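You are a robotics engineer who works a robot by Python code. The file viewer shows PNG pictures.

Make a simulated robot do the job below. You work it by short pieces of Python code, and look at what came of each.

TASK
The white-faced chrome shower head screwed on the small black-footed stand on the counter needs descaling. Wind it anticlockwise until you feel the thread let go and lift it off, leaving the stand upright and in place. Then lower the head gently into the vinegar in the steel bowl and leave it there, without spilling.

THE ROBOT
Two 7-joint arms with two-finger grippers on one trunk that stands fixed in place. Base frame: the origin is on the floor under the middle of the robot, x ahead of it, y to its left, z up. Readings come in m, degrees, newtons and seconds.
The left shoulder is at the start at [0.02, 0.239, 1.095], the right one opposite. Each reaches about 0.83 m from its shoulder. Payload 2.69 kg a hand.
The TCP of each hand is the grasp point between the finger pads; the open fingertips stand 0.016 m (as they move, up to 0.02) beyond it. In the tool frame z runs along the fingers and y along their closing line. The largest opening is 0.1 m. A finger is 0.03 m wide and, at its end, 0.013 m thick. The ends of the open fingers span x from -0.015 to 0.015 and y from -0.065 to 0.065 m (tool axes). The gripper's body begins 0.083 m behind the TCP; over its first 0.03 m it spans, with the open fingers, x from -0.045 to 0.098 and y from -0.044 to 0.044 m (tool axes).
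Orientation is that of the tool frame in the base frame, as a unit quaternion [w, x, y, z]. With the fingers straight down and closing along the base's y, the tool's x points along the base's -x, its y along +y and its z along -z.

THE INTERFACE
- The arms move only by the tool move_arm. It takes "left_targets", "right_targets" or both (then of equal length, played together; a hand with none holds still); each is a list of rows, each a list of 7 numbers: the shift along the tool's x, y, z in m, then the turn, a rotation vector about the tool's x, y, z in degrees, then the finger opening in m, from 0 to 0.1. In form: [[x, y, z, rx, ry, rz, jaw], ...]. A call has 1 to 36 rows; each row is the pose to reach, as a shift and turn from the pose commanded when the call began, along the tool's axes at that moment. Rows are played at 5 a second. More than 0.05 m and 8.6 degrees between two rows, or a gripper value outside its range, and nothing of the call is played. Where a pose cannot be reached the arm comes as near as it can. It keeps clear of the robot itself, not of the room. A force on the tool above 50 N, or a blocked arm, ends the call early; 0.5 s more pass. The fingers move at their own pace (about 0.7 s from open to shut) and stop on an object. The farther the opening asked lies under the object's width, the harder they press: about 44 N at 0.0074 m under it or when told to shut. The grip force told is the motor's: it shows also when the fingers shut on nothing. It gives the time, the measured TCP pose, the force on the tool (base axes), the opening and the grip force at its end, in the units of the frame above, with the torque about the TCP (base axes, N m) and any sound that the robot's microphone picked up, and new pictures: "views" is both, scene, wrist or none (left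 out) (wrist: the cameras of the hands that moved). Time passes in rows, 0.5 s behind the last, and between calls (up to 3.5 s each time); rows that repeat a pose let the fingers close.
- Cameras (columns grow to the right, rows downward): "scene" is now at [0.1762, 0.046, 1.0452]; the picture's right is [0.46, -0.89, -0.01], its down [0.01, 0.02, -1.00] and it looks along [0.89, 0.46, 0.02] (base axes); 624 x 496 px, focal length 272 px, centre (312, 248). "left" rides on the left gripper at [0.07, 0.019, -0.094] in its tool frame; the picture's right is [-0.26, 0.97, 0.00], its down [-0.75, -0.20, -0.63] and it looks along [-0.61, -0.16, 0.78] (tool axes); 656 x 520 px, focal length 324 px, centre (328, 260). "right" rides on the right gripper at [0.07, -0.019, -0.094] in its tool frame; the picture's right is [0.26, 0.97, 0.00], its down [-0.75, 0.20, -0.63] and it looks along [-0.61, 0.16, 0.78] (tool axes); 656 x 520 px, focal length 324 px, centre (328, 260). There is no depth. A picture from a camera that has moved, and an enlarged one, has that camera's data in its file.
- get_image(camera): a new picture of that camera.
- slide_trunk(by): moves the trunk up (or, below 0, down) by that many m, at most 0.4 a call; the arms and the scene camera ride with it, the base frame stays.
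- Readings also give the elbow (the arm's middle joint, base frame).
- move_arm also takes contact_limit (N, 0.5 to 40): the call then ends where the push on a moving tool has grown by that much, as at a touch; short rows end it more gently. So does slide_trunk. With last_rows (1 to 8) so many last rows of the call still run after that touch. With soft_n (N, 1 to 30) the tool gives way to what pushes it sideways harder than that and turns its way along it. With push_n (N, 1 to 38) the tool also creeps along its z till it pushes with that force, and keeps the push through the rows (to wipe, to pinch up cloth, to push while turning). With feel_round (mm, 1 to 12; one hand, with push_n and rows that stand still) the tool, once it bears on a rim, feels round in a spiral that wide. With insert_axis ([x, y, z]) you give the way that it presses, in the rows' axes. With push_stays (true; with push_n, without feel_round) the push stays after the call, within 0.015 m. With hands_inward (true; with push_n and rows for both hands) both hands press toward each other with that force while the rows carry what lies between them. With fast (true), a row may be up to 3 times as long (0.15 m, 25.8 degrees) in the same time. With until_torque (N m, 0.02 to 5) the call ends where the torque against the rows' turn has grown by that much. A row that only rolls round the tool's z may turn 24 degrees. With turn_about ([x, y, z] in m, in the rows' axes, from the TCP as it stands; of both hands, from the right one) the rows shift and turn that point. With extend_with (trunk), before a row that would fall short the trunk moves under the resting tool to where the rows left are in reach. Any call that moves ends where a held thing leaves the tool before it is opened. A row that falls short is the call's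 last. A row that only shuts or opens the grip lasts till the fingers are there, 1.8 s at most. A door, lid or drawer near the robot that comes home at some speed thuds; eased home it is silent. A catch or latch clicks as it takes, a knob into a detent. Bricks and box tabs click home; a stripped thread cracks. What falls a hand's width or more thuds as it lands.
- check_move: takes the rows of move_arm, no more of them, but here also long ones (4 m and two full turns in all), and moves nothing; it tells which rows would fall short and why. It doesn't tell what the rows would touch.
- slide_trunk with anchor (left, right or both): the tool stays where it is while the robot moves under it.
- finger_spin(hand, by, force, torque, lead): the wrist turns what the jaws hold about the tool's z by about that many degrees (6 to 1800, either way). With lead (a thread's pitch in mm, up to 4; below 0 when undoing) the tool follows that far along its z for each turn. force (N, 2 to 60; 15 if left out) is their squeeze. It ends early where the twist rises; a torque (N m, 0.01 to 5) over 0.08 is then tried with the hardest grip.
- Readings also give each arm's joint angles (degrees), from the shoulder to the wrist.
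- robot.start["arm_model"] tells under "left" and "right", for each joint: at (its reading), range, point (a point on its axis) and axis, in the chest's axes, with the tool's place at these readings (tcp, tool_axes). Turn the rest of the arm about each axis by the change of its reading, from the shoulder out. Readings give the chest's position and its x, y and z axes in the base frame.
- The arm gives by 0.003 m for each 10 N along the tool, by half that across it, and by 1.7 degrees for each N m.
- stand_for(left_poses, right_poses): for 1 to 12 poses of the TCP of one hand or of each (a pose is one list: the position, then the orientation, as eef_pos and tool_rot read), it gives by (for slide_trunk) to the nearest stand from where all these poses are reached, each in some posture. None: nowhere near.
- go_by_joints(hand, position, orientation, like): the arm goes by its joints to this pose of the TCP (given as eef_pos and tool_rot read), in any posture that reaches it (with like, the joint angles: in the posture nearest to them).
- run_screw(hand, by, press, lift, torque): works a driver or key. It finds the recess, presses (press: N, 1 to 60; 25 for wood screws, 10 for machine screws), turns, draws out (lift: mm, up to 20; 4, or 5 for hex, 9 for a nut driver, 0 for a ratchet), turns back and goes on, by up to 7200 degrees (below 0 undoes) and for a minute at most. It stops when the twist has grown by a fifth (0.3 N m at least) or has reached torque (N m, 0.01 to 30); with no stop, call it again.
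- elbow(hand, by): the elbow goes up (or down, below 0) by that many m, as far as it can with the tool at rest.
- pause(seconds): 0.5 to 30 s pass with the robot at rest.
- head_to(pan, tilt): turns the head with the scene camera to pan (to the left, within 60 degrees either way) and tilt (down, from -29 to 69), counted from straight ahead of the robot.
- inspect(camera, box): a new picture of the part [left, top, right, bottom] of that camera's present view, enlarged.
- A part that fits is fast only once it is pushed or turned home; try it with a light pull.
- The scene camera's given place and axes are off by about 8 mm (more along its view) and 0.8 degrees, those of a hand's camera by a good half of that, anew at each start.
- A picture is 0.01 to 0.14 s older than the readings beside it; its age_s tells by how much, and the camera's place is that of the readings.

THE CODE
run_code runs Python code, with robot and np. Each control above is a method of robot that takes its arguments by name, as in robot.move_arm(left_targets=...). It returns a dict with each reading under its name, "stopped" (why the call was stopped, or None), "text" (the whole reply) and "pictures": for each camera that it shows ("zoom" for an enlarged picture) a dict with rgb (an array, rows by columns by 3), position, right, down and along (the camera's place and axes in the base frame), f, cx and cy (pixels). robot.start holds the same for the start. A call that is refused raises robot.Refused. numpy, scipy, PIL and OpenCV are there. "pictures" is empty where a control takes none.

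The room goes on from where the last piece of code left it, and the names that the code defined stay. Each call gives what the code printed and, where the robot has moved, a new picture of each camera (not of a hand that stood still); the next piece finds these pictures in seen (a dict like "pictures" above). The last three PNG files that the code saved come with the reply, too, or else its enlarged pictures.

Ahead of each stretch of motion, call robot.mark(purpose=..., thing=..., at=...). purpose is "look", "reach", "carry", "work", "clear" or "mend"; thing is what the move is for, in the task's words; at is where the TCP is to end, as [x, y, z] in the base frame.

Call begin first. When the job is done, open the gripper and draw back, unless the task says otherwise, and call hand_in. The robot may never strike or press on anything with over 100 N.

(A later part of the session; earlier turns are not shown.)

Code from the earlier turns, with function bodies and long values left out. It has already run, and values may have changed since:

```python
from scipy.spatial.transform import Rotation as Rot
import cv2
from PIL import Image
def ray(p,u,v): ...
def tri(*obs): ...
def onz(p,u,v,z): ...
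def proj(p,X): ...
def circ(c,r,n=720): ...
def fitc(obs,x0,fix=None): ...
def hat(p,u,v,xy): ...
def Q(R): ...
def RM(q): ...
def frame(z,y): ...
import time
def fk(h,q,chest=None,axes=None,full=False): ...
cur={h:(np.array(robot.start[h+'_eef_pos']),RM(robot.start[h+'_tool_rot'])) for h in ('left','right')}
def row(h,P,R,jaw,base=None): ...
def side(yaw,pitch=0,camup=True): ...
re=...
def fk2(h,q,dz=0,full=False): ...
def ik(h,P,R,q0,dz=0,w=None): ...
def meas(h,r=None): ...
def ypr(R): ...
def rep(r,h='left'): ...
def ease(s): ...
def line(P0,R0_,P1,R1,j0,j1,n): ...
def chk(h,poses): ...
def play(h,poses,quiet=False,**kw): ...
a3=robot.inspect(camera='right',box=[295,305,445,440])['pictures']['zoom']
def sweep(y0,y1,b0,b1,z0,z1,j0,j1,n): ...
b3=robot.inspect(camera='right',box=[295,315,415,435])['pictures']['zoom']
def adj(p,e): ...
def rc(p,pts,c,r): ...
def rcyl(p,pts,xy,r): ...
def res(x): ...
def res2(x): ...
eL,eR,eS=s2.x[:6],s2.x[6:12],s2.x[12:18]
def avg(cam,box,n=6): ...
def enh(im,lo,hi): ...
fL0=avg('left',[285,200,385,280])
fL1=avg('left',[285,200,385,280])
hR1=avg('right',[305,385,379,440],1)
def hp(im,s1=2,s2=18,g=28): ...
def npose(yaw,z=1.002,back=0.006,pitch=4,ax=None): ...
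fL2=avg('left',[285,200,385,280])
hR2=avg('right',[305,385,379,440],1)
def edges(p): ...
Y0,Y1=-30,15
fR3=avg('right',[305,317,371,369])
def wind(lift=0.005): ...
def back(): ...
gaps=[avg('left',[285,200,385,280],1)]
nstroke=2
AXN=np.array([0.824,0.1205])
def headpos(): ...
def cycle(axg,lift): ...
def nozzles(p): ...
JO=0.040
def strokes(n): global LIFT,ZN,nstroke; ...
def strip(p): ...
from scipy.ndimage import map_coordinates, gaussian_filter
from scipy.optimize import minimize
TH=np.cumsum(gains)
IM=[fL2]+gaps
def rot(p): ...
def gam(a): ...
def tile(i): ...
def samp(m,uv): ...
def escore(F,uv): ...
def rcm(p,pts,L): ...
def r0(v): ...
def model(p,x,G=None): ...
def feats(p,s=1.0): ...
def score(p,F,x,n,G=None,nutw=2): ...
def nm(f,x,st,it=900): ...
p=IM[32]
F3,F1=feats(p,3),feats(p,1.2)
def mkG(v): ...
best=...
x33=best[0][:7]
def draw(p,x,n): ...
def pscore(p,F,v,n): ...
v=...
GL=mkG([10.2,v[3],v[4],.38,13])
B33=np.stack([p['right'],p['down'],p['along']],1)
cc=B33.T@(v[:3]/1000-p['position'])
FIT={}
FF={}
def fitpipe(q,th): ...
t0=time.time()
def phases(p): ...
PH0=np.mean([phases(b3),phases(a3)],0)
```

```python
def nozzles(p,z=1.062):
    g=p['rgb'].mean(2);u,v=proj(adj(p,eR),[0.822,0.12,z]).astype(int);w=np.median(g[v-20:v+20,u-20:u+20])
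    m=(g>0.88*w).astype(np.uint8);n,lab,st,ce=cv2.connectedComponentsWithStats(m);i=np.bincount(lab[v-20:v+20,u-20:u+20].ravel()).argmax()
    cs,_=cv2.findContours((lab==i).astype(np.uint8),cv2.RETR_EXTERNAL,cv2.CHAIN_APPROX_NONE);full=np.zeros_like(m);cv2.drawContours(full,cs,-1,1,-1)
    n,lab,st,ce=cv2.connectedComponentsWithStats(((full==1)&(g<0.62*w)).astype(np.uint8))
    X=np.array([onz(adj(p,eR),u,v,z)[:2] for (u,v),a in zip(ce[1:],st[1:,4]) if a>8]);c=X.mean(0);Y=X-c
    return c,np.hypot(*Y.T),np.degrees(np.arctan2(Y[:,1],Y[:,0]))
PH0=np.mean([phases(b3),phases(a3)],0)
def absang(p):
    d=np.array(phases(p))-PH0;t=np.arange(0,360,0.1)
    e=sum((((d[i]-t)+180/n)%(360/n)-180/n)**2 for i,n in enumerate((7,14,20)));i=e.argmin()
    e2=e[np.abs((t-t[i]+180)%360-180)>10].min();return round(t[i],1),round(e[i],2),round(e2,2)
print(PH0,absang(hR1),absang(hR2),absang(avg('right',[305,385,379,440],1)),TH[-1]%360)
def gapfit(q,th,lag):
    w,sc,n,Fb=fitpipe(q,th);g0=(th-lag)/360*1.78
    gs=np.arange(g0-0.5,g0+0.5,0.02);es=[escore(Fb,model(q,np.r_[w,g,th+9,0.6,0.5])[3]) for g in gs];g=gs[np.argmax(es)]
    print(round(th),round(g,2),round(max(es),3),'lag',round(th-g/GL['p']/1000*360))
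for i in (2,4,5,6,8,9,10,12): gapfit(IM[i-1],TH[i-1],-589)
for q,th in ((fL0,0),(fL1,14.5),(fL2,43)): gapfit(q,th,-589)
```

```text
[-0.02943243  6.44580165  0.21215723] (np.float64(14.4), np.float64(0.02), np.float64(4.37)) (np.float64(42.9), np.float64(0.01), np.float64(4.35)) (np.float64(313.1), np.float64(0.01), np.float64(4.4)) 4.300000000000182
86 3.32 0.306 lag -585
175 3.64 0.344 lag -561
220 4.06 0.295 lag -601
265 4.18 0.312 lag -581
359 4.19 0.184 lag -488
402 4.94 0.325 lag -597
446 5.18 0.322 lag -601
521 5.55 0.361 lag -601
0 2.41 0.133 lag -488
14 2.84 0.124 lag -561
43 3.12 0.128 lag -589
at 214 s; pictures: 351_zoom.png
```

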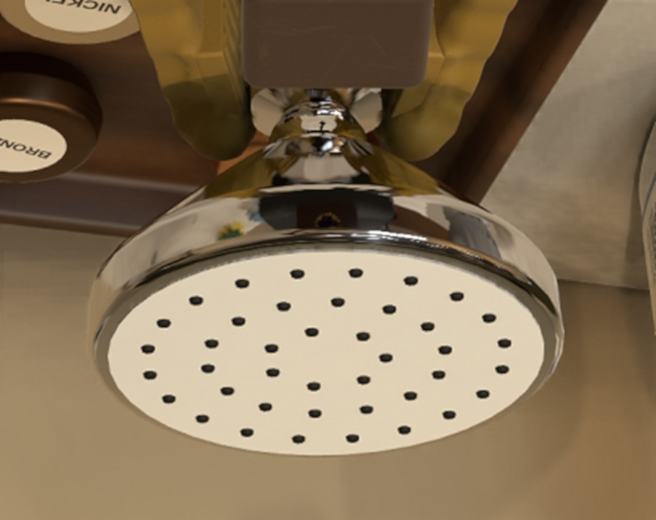

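```python
cur['left']=(cur['left'][0]+np.array([0,0,0.002]),cur['left'][1]);print(cur['left'][0])
ZN=1.008;BK=0.005;JG=0.018
robot.mark(purpose='mend',thing='stand',at=[float(v) for v in npose(Y0,ZN,BK,ax=AXN)[0]])
AX=AXN.copy()
def carry_back(y1,zup):
    return [(*npose(Y1,zup,BK),JG)]+sweep(Y1,y1,BK,BK,zup,zup,JG,JG,10)+sweep(y1,y1,BK,BK,zup,ZN,JG,JG,4)
r=play('left',carry_back(Y0,1.019))
h=avg('right',[305,385,379,440],1);print(absang(h),nozzles(h,1.0683)[0])
fR5=avg('right',[305,317,371,369]);q=avg('left',[285,200,385,280],1)
Image.fromarray(np.hstack([hp(fR3['rgb'])[20:480,30:450],hp(fR5['rgb'])[20:480,30:450]])).save('f1.png');Image.fromarray(enh(q['rgb'],0,255)).save('f2.png')
```

```text
[0.81821856 0.11894728 1.0168    ]
t 217.4 stop None P [0.8194 0.1198 1.011 ] ypr [-30.6    4.35   0.24] F [0.3, -1.5, -1.1] M [0.04, 0.14, 0.03] w 0.0239 ff 24.9 q [95.5, 16.7, 73.7, 38.9, 24.0, -9.8, -100.6] chest [0.0191, 0.0008, 1.0354]
   > left joints allow a turn about the tool's z of: [100.0, -280.0]
(np.float64(267.0), np.float64(0.01), np.float64(4.4)) [0.8218894  0.11739937]
at 217 s; pictures: scene, left, f1.png, f2.png
```

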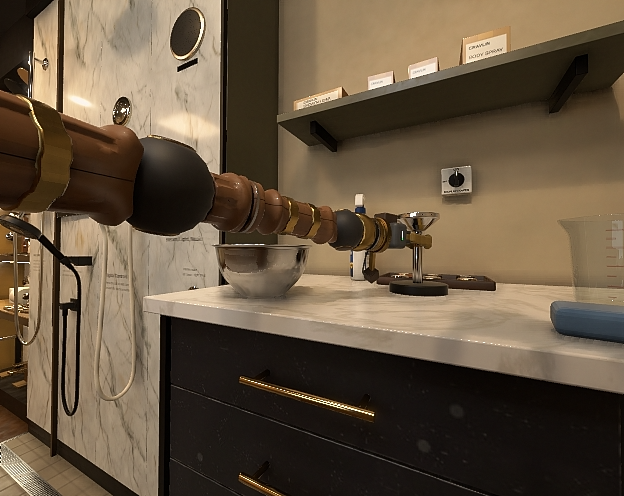

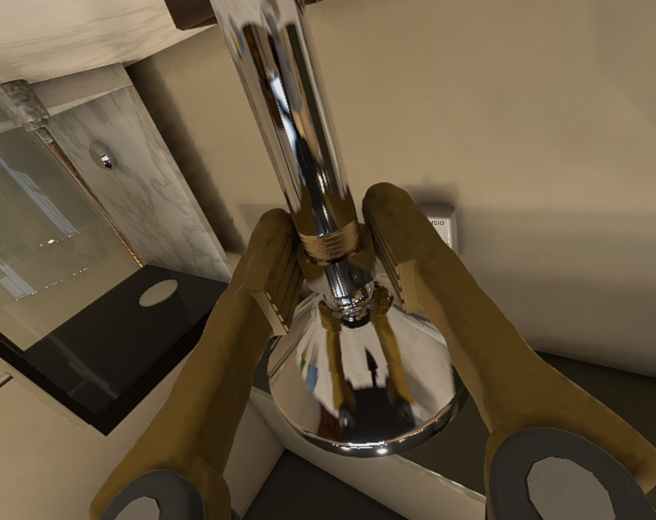

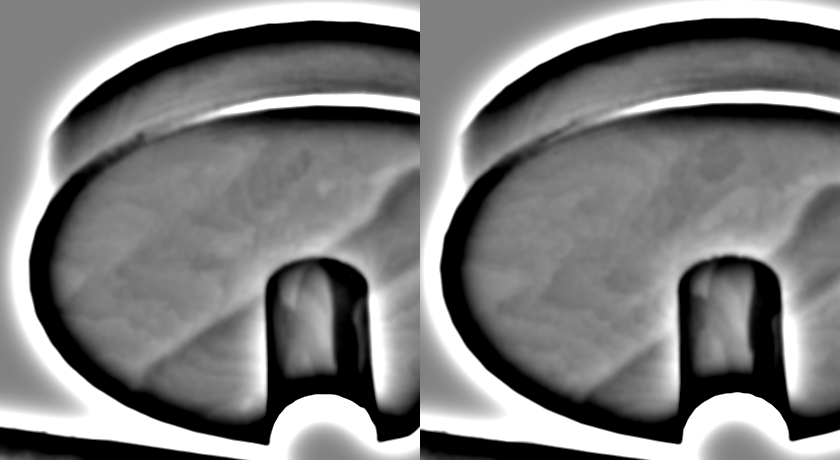

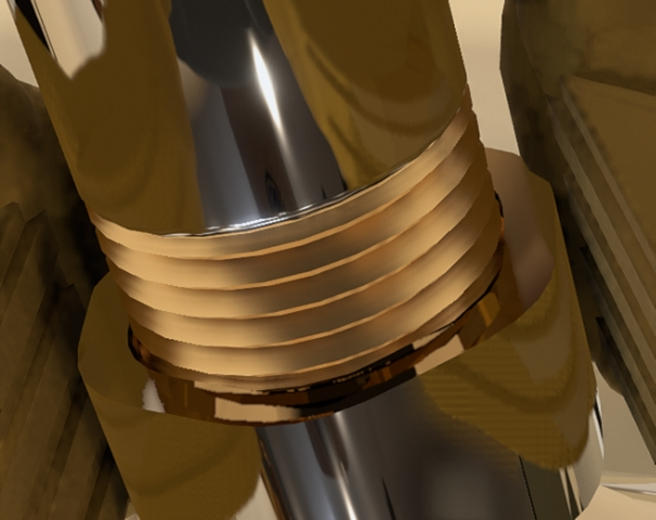

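```python
def relgap(pa,xa,pb,n=5):
    # same grip: shift of ridges against shift of nut outline, in degrees of thread
    Fa,Fb=feats(pa,1.2),feats(pb,1.2);out=[]
    for F in (Fa,Fb):
        ds=np.arange(-0.7,0.7,0.005)
        sr=[np.mean([samp(F[2],L).mean() for L in model(pa,xa+np.r_[0,0,d,0,0,0,0])[2][:4]]) for d in ds]
        sn=[escore(F,model(pa,xa+np.r_[0,0,d,0,0,0,0])[3]) for d in ds]
        out.append((ds[np.argmax(gaussian_filter(sr,6))],ds[np.argmax(gaussian_filter(sn,6))]))
    return np.round(out,3),round(((out[1][1]-out[1][0])-(out[0][1]-out[0][0]))/1.78*360)
xa=FIT[33][0].copy();xa[4]=313+9-3
print(relgap(IM[32],xa,q))
e1,e2=edges(IM[32]),edges(q)
Image.fromarray(cv2.resize(np.stack([e1,e2,e2],2)[80:490,50:630],None,fx=2,fy=2,interpolation=cv2.INTER_CUBIC)).save('f2.png')
M=[IM[32],q]
```

```text
(array([[0.   , 0.065],
       [0.245, 0.255]]), -11)
at 217 s; pictures: f2.png
```

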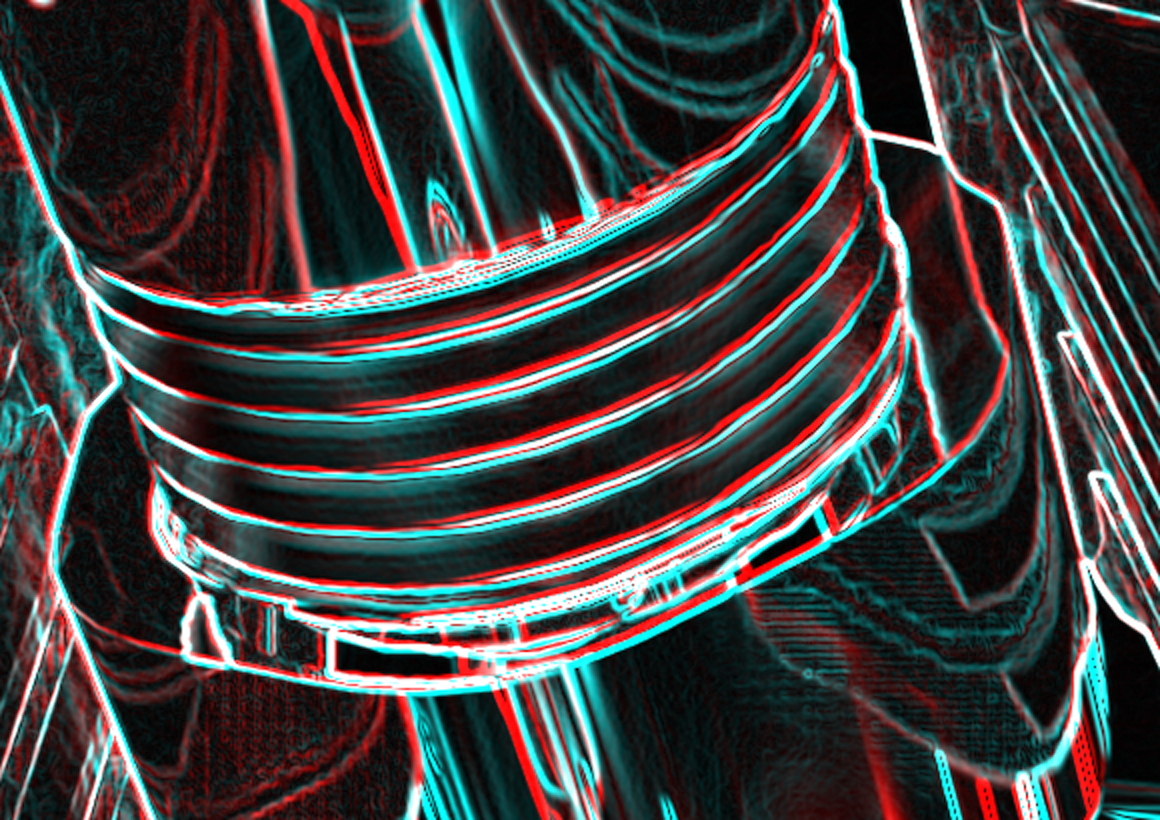

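```python
robot.mark(purpose='work',thing='shower head',at=[float(v) for v in npose(Y1,ZN,BK)[0]])
r=play('left',sweep(Y0,Y1,BK,BK,ZN,ZN,JG,JG,9)+sweep(Y1,Y1,BK,BK,ZN,1.019,JG,JG,4))
h=avg('right',[305,385,379,440],1);print(absang(h))
q=avg('left',[285,200,385,280],1);M.append(q);print(relgap(IM[32],xa,q))
```

```text
t 220.4 stop None P [0.8184 0.1181 1.014 ] ypr [15.22  4.27  0.49] F [-0.4, -0.3, -15.2] M [-0.02, 0.05, -0.01] w 0.0233 ff 23.8 q [86.4, 0.9, 103.0, 37.7, -4.4, 51.6, -99.1] chest [0.0202, 0.0001, 1.0353]
   > left joints allow a turn about the tool's z of: [80.0, -280.0]
(np.float64(311.3), np.float64(0.01), np.float64(4.34))
(array([[0.   , 0.065],
       [0.215, 0.495]]), 43)
at 220 s; pictures: scene, left, 363_zoom.png, 364_zoom.png
```

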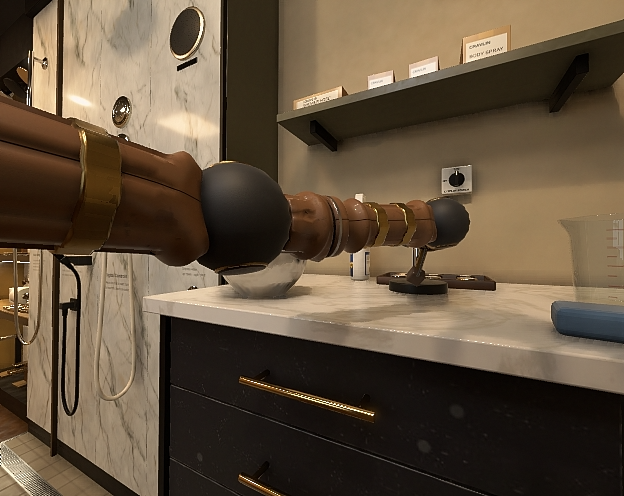

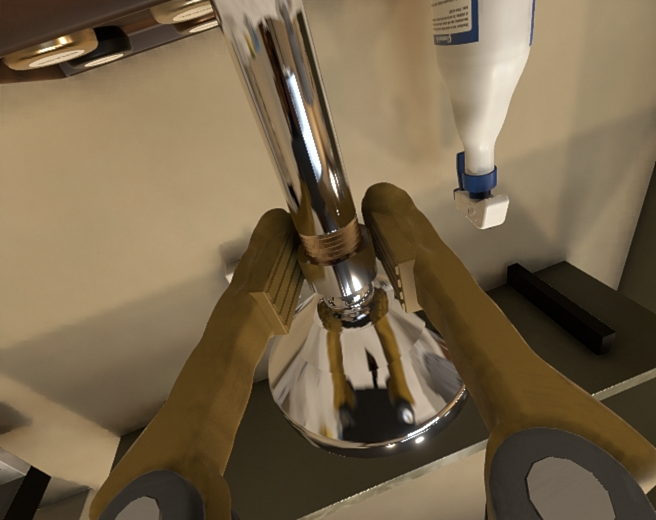

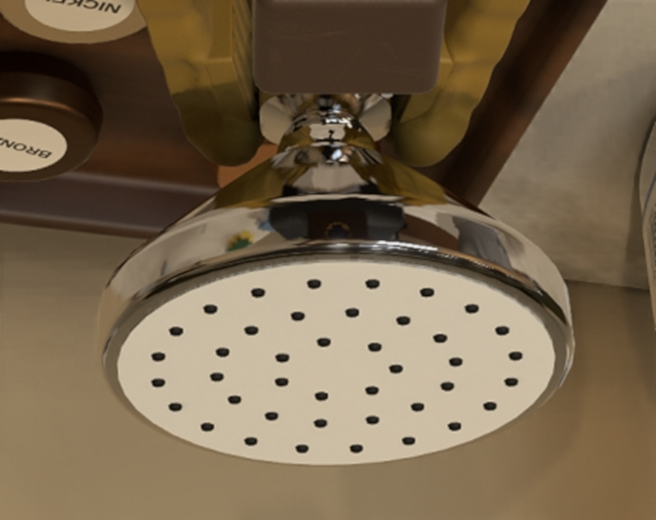

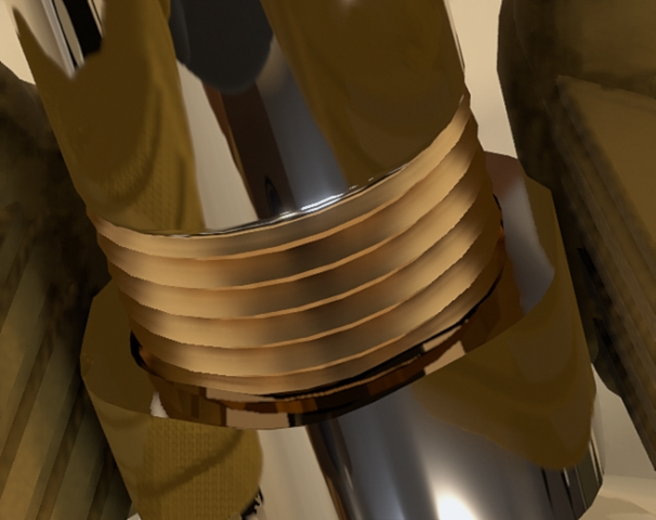

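```python
robot.mark(purpose='mend',thing='stand',at=[float(v) for v in npose(Y0,ZN,BK)[0]])
ZN+=0.000225
r=play('left',carry_back(Y0,1.0195)[1:])
robot.mark(purpose='work',thing='shower head',at=[float(v) for v in npose(Y1,ZN,BK)[0]])
r=play('left',sweep(Y0,Y1,BK,BK,ZN,ZN,JG,JG,9)+sweep(Y1,Y1,BK,BK,ZN,1.0145,JG,JG,3))
h=avg('right',[305,385,379,440],1);print(absang(h))
q=avg('left',[285,200,385,280],1);M.append(q);print(relgap(M[2],xa+np.r_[0,0,0.215,0.28,0,0,0],q))
def gapfit(q,th,rel):
    # th: head angle, rel: expected turn on the thread
    w,sc,n,Fb=fitpipe(q,1280)
    g0=(rel+589)/360*1.78
    gs=np.arange(g0-0.5,g0+0.5,0.01);es=[escore(Fb,model(q,np.r_[w,g,th+9,0.6,0.5])[3]) for g in gs];g=gs[np.argmax(gaussian_filter(es,3))]
    print('gap',round(g,2),round(sc,2),round(max(es),3),'stand turn',round(th-g/1.78*360+589))
gapfit(M[0],1393,1290);gapfit(M[2],1391.3,1333);gapfit(q,1080+absang(h)[0],1378)
```

```text
t 223.4 stop None P [0.8197 0.1231 1.0109] ypr [-30.62   4.79   0.29] F [4.0, -0.6, -3.6] M [0.12, 0.23, -0.02] w 0.0233 ff 23.8 q [99.0, 15.4, 62.5, 38.7, 45.7, -11.9, -112.5] chest [0.019, -0.0005, 1.0341]
   > left joints allow a turn about the tool's z of: [90.0, -280.0]
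t 226.1 stop None P [0.8192 0.1217 1.0108] ypr [15.47  4.06  0.22] F [2.1, 2.4, -8.2] M [-0.03, 0.03, 0.04] w 0.0232 ff 24.1 q [81.4, -1.6, 120.1, 36.1, -17.5, 49.8, -105.6] chest [0.0195, 0.0002, 1.0342]
   > left joints allow a turn about the tool's z of: [70.0, -280.0]
(np.float64(309.4), np.float64(0.01), np.float64(4.34))
(array([[-0.345,  0.44 ],
       [-0.31 ,  0.5  ]]), 5)
gap 9.31 1.13 0.421 stand turn 99
gap 9.57 1.11 0.408 stand turn 44
gap 9.78 1.05 0.423 stand turn 1
at 226 s; pictures: scene, left, 368_zoom.png, 369_zoom.png
```

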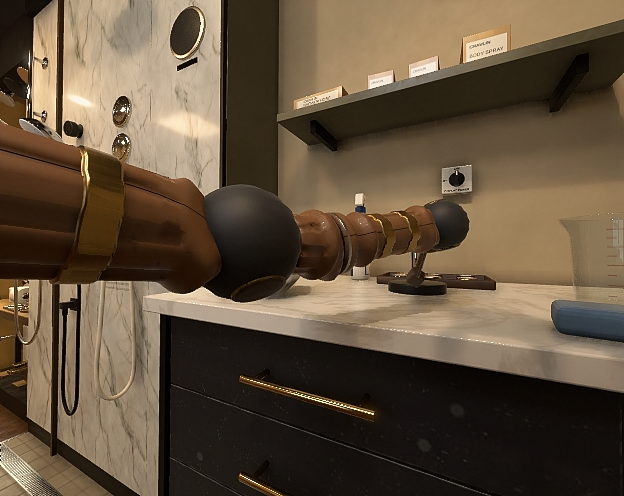

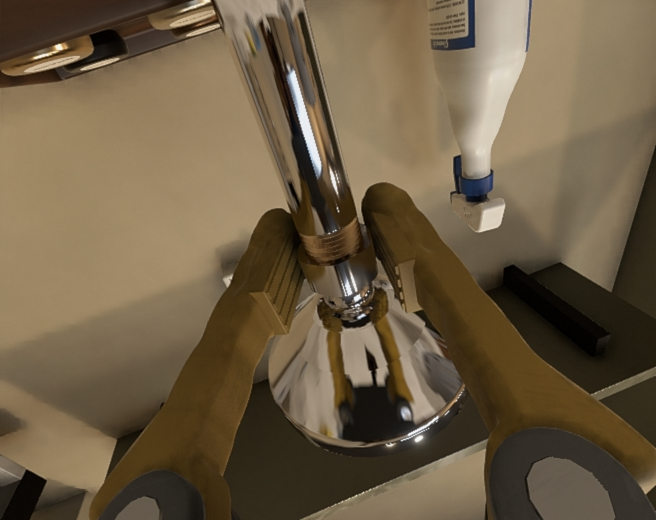

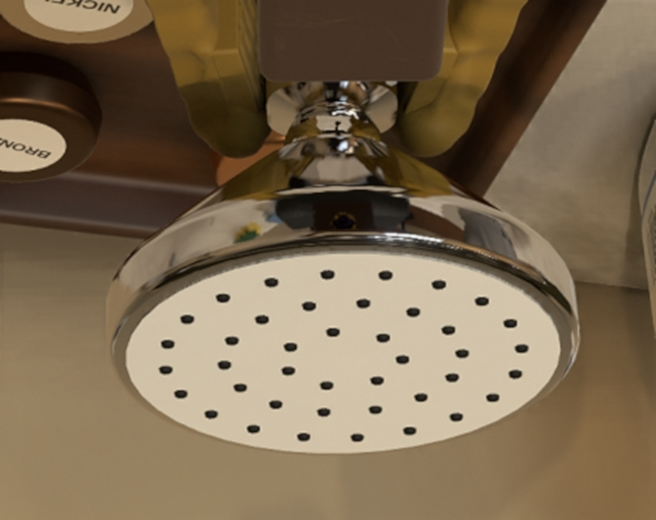

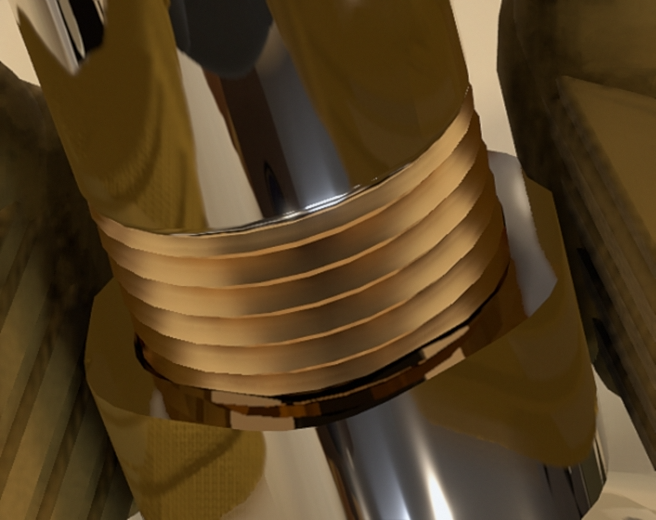

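```python
THETA=1389.4;LIFT=0.0058;CN=np.array([0.8208,0.120])
def headpos():
    h=avg('right',[305,388,379,443],1);c,rr_,an=nozzles(h,1.062+THETA/360*0.0018);return c,absang(h)[0],len(rr_)
def cycle(axg,lift):
    ps=[(*npose(Y1,ZN,BK,ax=AXN),JG),(*npose(Y1,ZN-0.001,BK,ax=AXN),JO)];n=9
    for i in range(1,n+1):
        s=ease(i/n);ps.append((*npose(Y1+(Y0-Y1)*s,ZN-0.001,BK,ax=AXN+(axg-AXN)*s),JO))
    ps.append((*npose(Y0,ZN,BK,ax=axg),JG))
    for i in range(1,n+1):
        s=ease(i/n);up=lift*0.4*(i==n)
        ps.append((*npose(Y0+(Y1-Y0)*s,ZN+up,BK,ax=axg+(AXN-axg)*s),JG))
    ps+= [(*npose(Y1,ZN+lift*k,BK,ax=AXN),JG) for k in (0.85,1)];return ps
def strokes(n):
    global ZN,nstroke,LIFT,THETA
    c,ph,nn=headpos();print(c,ph)
    for k in range(n):
        ZN+=0.000225
        axg=AXN+np.clip(0.6*(c-CN),-0.003,0.003)
        r=play('left',cycle(axg,LIFT),quiet=True);nstroke+=1
        F=np.array(r['left_wrist_force']);P,R=meas('left')
        print(nstroke,'t',r['t'],r['stopped'],'P',P,'dz',round(cur['left'][0][2]-P[2],4),ypr(R),'F',F,'M',r['left_moment'],'w',r['left_gripper_width'],'q3',r['left_joint angles'][2],[l for l in r['text'].split('\n') if not re.match(r'(t:|left|right_|trunk travel|chest|head pan)',l)],end=' ')
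        p0=ph;c,ph,nn=headpos();gain=(ph-p0+180)%360-180;THETA+=gain;print('head',c.round(4),'gain',round(gain,1),'total',round(THETA))
        gaps.append(avg('left',[285,200,385,280],1));gapfit(gaps[-1],THETA,THETA)
        if r['stopped'] or nn!=41 or gain<35 or not -13.5<F[2]<-4 or np.hypot(*F[:2])>10 or abs(r['left_gripper_width']-0.0235)>0.003 or not 45<r['left_joint angles'][2]<135 or np.linalg.norm(c-CN)>0.007: print('look');return
        LIFT+=float(np.clip((F[2]+8)/6000,-0.0007,0.0007))
strokes(3)
```

```text
[0.81614038 0.12056539] 309.4
34 t 231.4 None P [0.8178 0.1184 1.0107] dz 0.0039 [15.55  4.05  0.31] F [-1.8 -2.5 -7.6] M [-0.09, -0.08, -0.04] w 0.0253 q3 120.3 [] head [0.8182 0.1183] gain 53.2 total 1443
gap 10.08 1.06 0.394 stand turn -6
35 t 236.7 None P [0.8181 0.1181 1.0108] dz 0.0041 [15.46  4.28  0.42] F [ -2.1   0.  -11.9] M [-0.02, 0.0, 0.01] w 0.0245 q3 120.2 [] head [0.8175 0.1176] gain 42.2 total 1485
gap 10.27 1.02 0.342 stand turn -4
36 t 241.8 None P [0.8169 0.1158 1.0114] dz 0.0031 [15.07  4.09  0.62] F [ -1.5  -1.8 -12.1] M [0.11, 0.06, -0.03] w 0.0249 q3 120.7 [] head [0.82  0.117] gain 47.2 total 1532
gap 10.56 1.05 0.305 stand turn -14
at 242 s; pictures: scene, left, 377_zoom.png, 379_zoom.png, 380_zoom.png
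```

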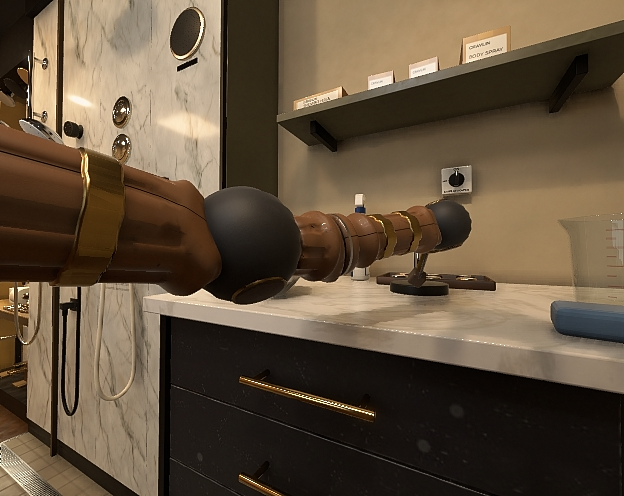

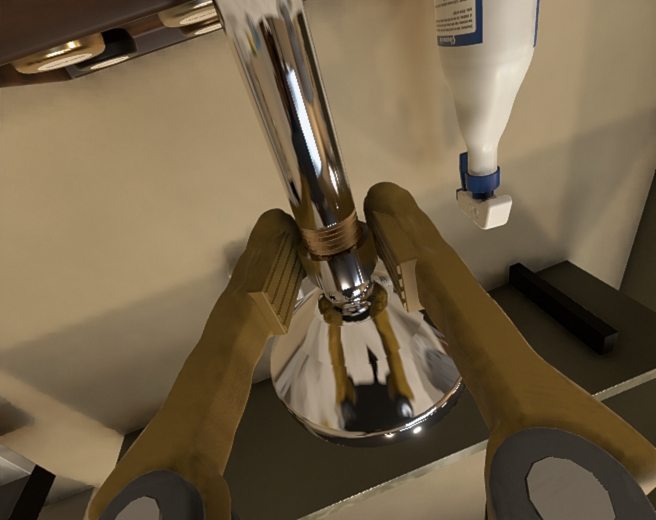

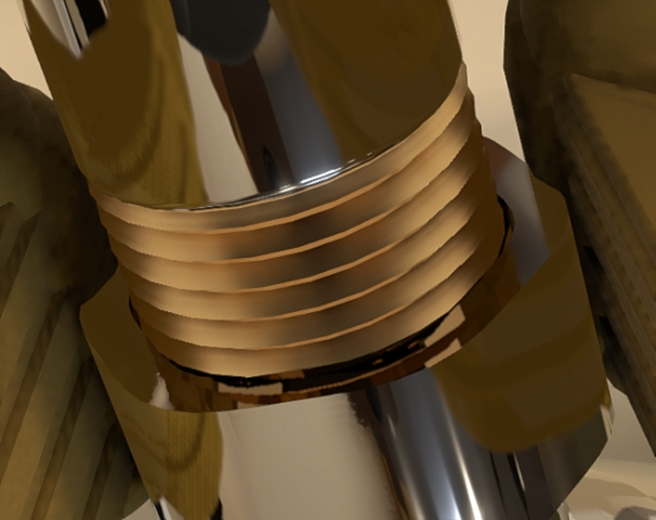

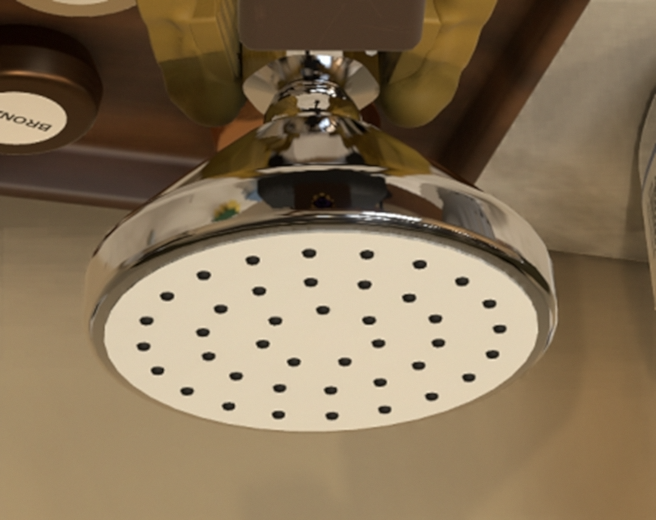

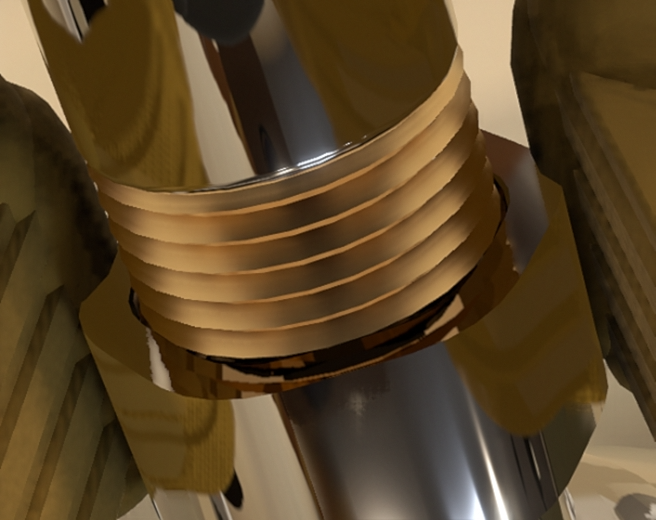

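```python
BK=0.004;CN=np.array([0.819,0.1185]);cur['left']=(cur['left'][0]+np.array([0,-0.001,0]),cur['left'][1]);print(LIFT)
strokes(4)
```

```text
0.004533333333333333
[0.81954426 0.11684841] 92.0
37 t 247.7 None P [0.82   0.1177 1.0111] dz 0.0028 [15.79  4.2   0.42] F [ -1.4   0.  -11.2] M [-0.09, 0.09, -0.03] w 0.0245 q3 121.9 [] head [0.8238 0.1212] gain 41.8 total 1574
gap 10.66 1.03 0.387 stand turn 6
38 t 253.2 None P [0.8185 0.1202 1.0108] dz 0.0028 [15.55  4.05  0.31] F [ 0.9  2.7 -8. ] M [0.0, -0.06, 0.05] w 0.0206 q3 123.1 [] head [0.8193 0.1224] gain 46.9 total 1621
gap 10.88 1.01 0.39 stand turn 10
39 t 259.1 None P [0.8198 0.1232 1.0104] dz 0.0034 [15.78  4.08  0.07] F [ 0.   3.3 -6. ] M [-0.17, -0.14, 0.04] w 0.0206 q3 122.0 [] head [0.8174 0.1225] gain 46.3 total 1667
gap 11.14 0.97 0.332 stand turn 2
40 t 264.5 None P [0.8191 0.1215 1.0125] dz 0.0019 [15.53  3.99  0.13] F [-2.1  1.9 -7.3] M [-0.06, 0.03, 0.04] w 0.0218 q3 120.6 [] head [0.8177 0.1213] gain 46.0 total 1713
gap 11.34 1.04 0.135 stand turn 8
at 264 s; pictures: scene, left, 391_zoom.png, 393_zoom.png, 394_zoom.png
```

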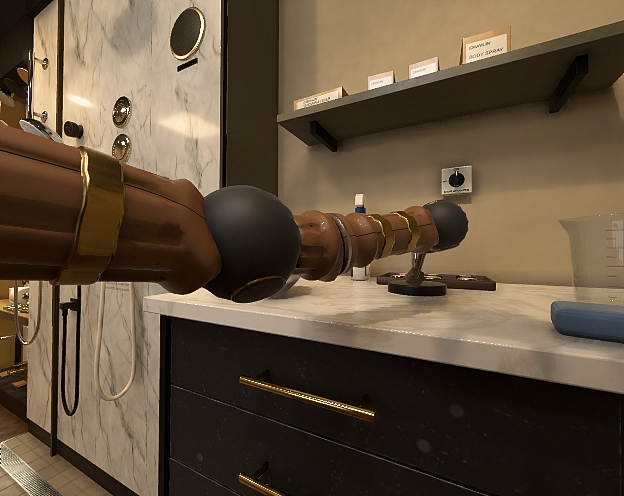

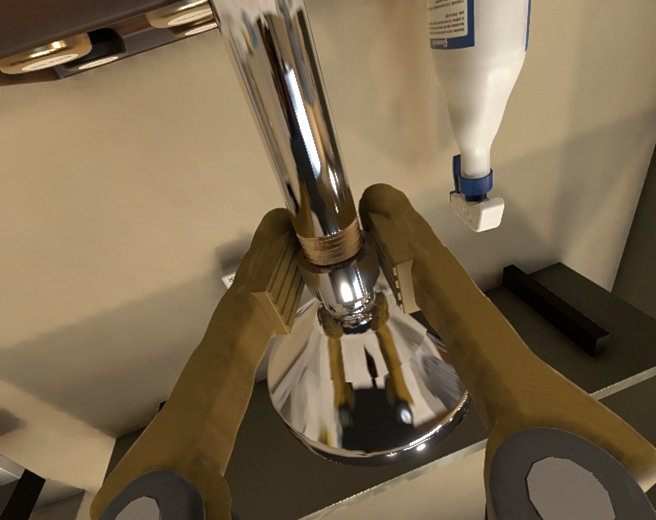

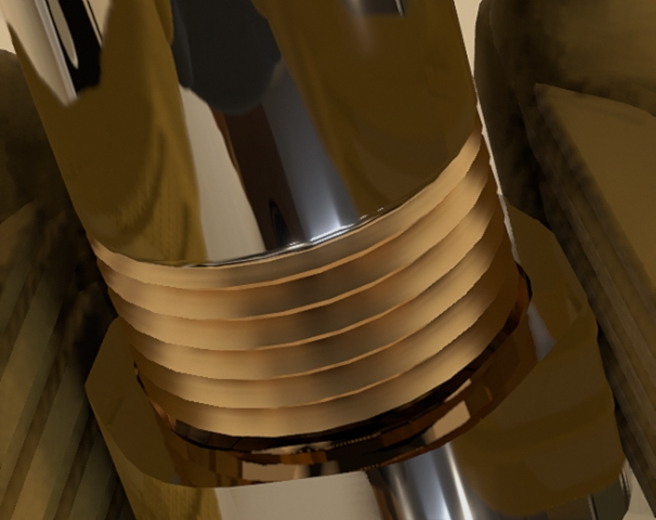

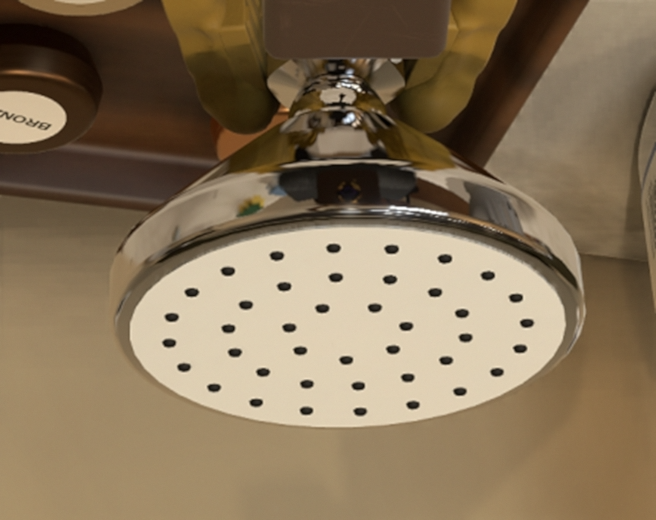

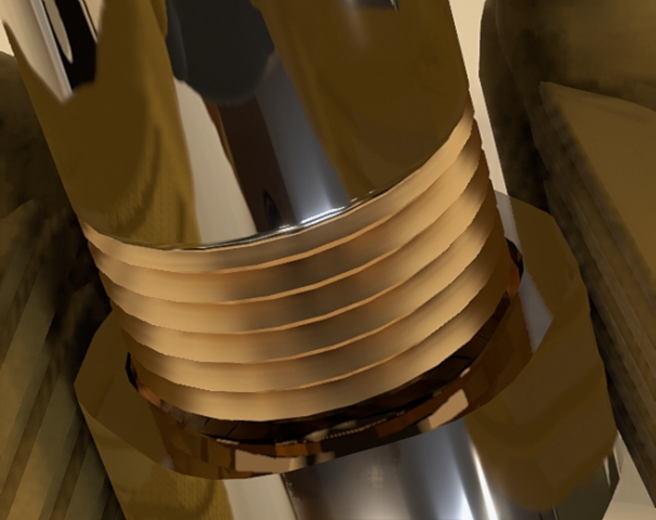

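```python
def gapfit2(q,th,lo,hi):
    w,sc,n,Fb=fitpipe(q,1280)
    gs=np.arange(lo,hi,0.02);es=[escore(Fb,model(q,np.r_[w,g,th+9,0.6,0.5])[3]) for g in gs];g=gs[np.argmax(gaussian_filter(es,2))]
    print('gap',round(g,2),round(sc,2),round(max(es),3),'on thread it would be',round((th+589)/360*1.78,2))
gapfit2(gaps[-1],THETA,10.8,14)
z0=ZN+LIFT
r=play('left',sweep(Y1,Y1,BK,BK,z0,z0+0.003,JG,JG,3))
q=avg('left',[285,200,385,280],1)
```

```text
gap 11.34 1.04 0.135 on thread it would be 11.38
t 265.4 stop None P [0.8207 0.1183 1.0117] ypr [15.22  4.23  0.16] F [-0.2, -0.3, -17.1] M [-0.03, 0.01, 0.05] w 0.0218 ff 14.7 q [81.5, -2.0, 120.7, 35.5, -17.6, 49.4, -106.0] chest [0.0202, 0.0004, 1.0342]
   > left joints allow a turn about the tool's z of: [70.0, -280.0]
at 265 s; pictures: scene, 397_zoom.png
```

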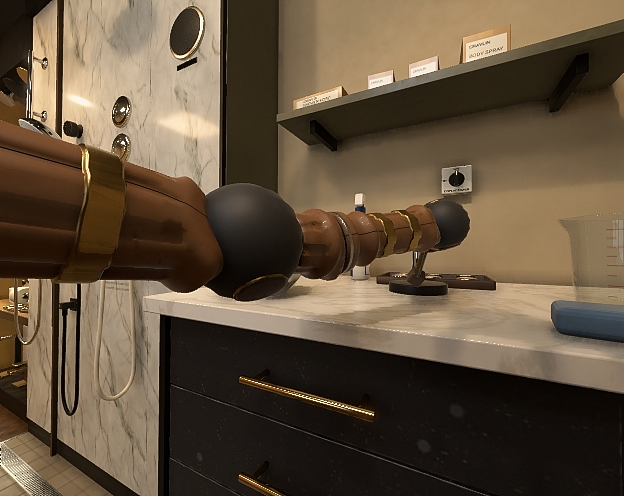

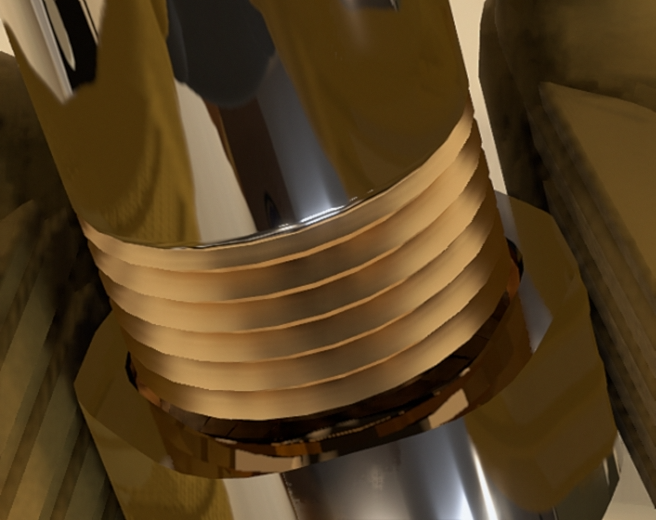

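```python
def fitpipe(q,th):
    B=np.stack([q['right'],q['down'],q['along']],1);c0=(q['position']+B@cc)*1000
    n=5;Fa,Fb=feats(q,2.5),feats(q,1.2)
    fw=np.array([q['along'][0],q['along'][1],0]);fw/=np.linalg.norm(fw);lat=np.array([-fw[1],fw[0],0])
    c0=c0+[0,0,-1.2]
    cands=[c0+fw*a+lat*b+[0,0,z] for a in np.arange(-6,5.1,1.0) for b in (-0.4,0,0.4) for z in np.arange(-2.4,2.5,0.3)]
    sc=[pscore(q,Fa,c,n) for c in cands];out=[]
    for i in np.argsort(sc)[-8:]:
        w,_=nm(lambda v:pscore(q,Fa,v,n),cands[i],[.5,.2,.3],150);out.append(nm(lambda v:pscore(q,Fb,v,n),w,[.3,.1,.2],150))
    return max(out,key=lambda t:t[1])+(n,Fb)
gapfit2(gaps[-2],1667,9,14);gapfit2(q,THETA,9,14)
w,sc,n,Fb=fitpipe(q,0);Image.fromarray(draw(q,np.r_[w,11.38,THETA+9,0.6,0.5],5)).save('f1.png')
```

```text
gap 13.9 1.02 0.139 on thread it would be 11.15
gap 9.0 1.04 0.145 on thread it would be 11.38
at 265 s; pictures: f1.png
```

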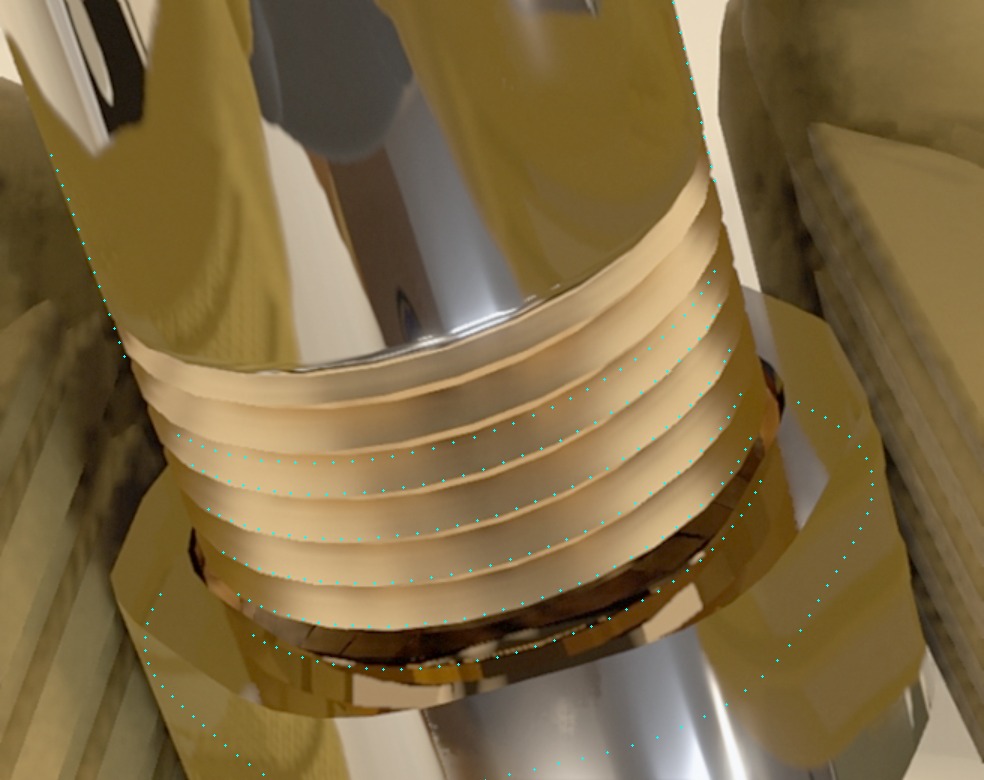

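```python
def gapfit(q,th,rel):
    w,sc,n,Fb=fitpipe(q,1280);g0=(rel+589)/360*1.78;best=None
    for k in (-3,-2,-1,0,1):
        w2,s2_=nm(lambda v:pscore(q,Fb,v,5),w+[0,0,k*1.78],[.2,.1,.1],120)
        gs=np.arange(g0-0.6,g0+0.6,0.02);es=[escore(Fb,model(q,np.r_[w2,g,th+9,0.6,0.5])[3]) for g in gs]
        if best is None or max(es)+s2_>best[0]: best=(max(es)+s2_,gs[np.argmax(gaussian_filter(es,1.5))],max(es))
    print('gap',round(best[1],2),round(best[2],3),'stand turn',round(th-best[1]/1.78*360+589))
gapfit(q,THETA,THETA)
BK=0.005
strokes(1)
```

```text
gap 11.38 0.317 stand turn 0
[0.81805731 0.11797991] 272.7
41 t 270.8 None P [0.8176 0.1215 1.013 ] dz 0.0018 [15.54  3.91  0.12] F [ 4.  -0.8 -7.6] M [-0.06, 0.03, -0.06] w 0.0218 q3 120.1 [] head [0.8197 0.1209] gain 46.9 total 1760
gap 11.55 0.376 stand turn 12
at 271 s; pictures: scene, 399_zoom.png, 401_zoom.png, 402_zoom.png
```

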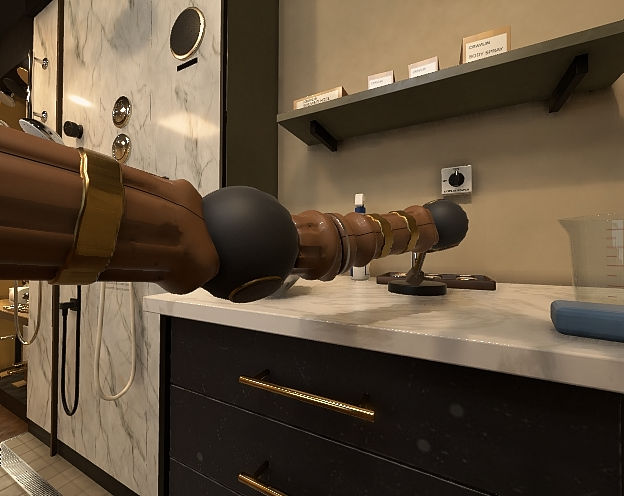

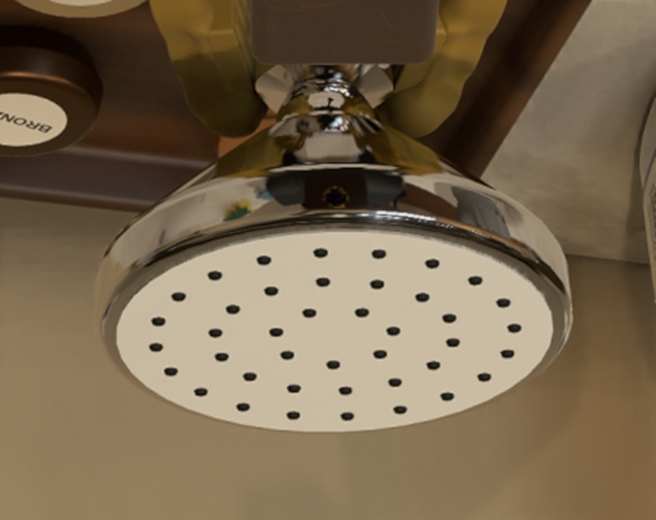

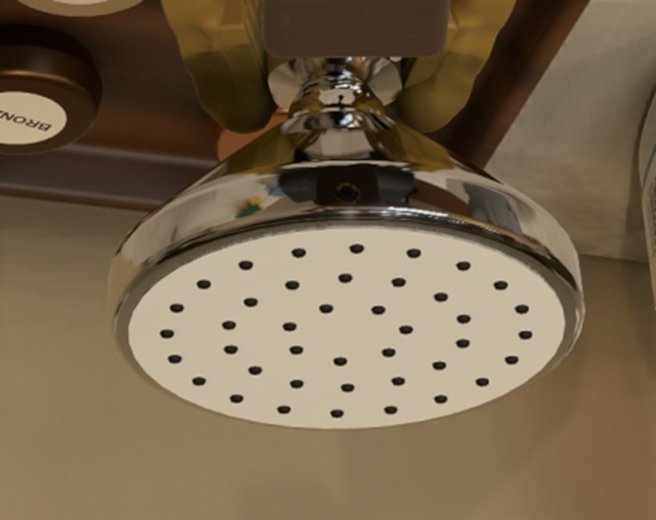

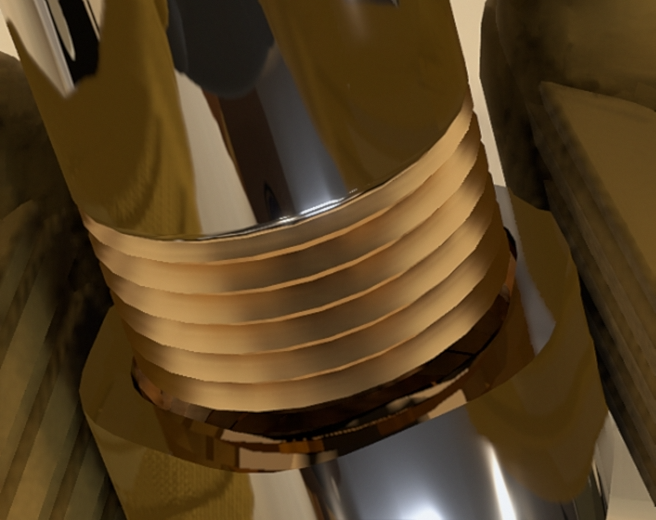

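```python
JG=0.017
strokes(1)
```

```text
[0.81922653 0.12071842] 319.6
42 t 276.3 None P [0.8173 0.1223 1.0122] dz 0.0029 [15.79  3.88  0.37] F [ 1.8  2.8 -8. ] M [0.06, -0.23, 0.0] w 0.0204 q3 120.0 [] head [0.8183 0.1219] gain 44.9 total 1805
gap 11.84 0.342 stand turn 0
look
at 276 s; pictures: scene, left, 404_zoom.png, 406_zoom.png, 407_zoom.png
```

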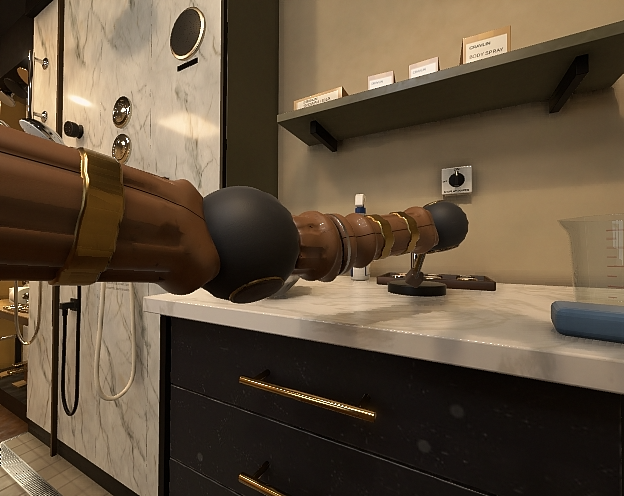

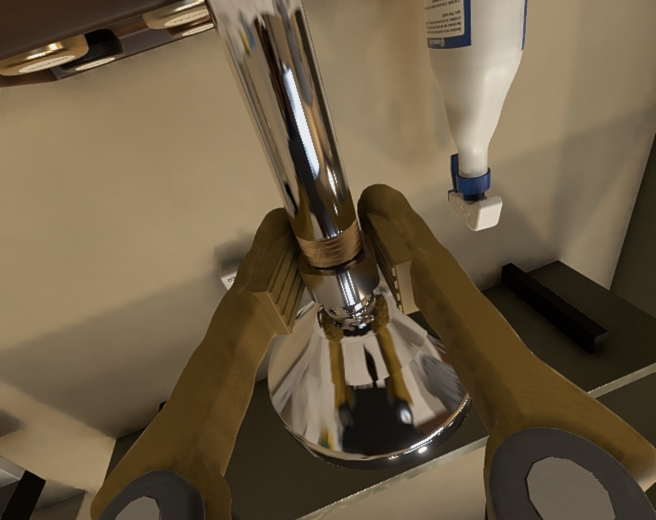

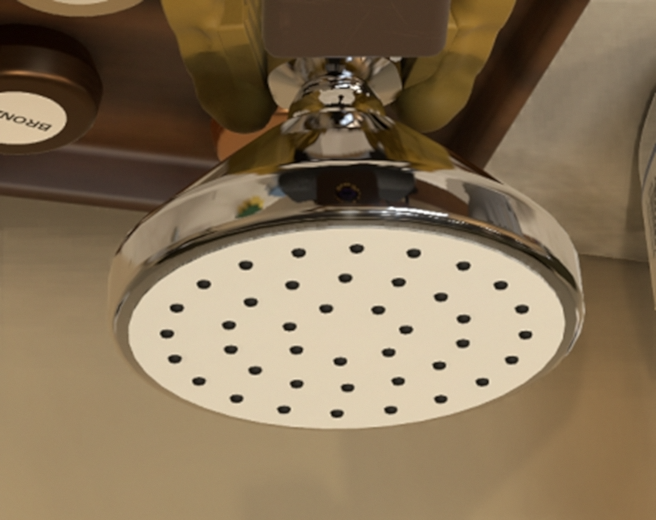

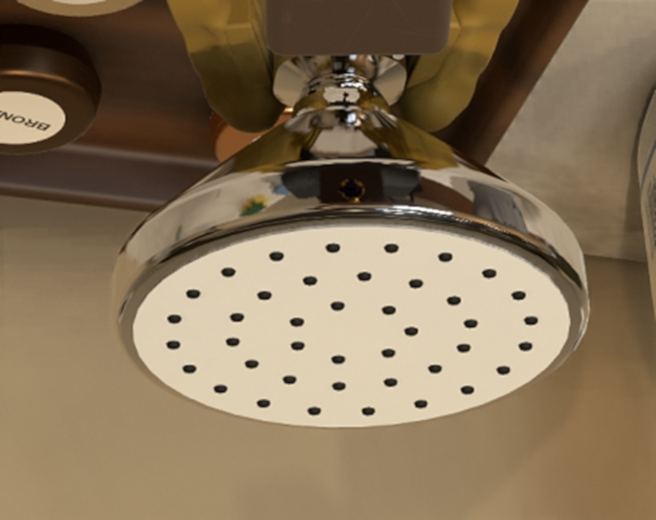

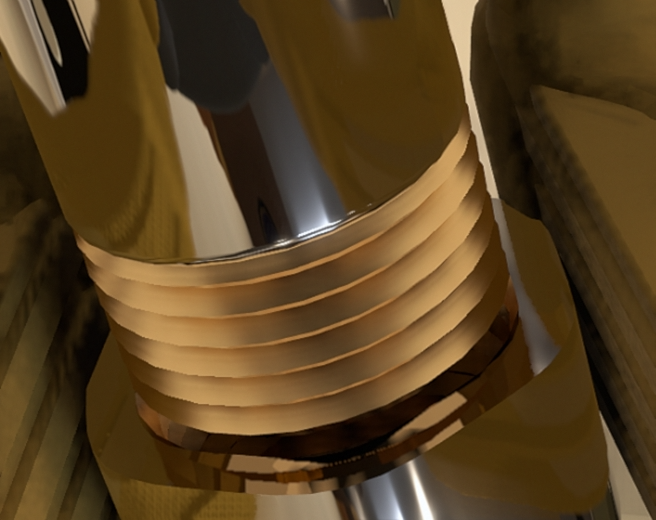

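```python
BK=0.006;CN=np.array([0.820,0.1195])
strokes(2)
```

```text
[0.81782586 0.12170743] 4.5
43 t 281.8 None P [0.8153 0.1195 1.0162] dz -0.0008 [15.22  3.79  0.42] F [-0.4 -0.3 -2.2] M [-0.01, -0.02, 0.02] w 0.0216 q3 122.8 [] head [0.8206 0.1213] gain 44.7 total 1850
gap 12.28 0.169 stand turn -44
look
at 282 s; pictures: scene, left, 409_zoom.png, 411_zoom.png, 412_zoom.png
```

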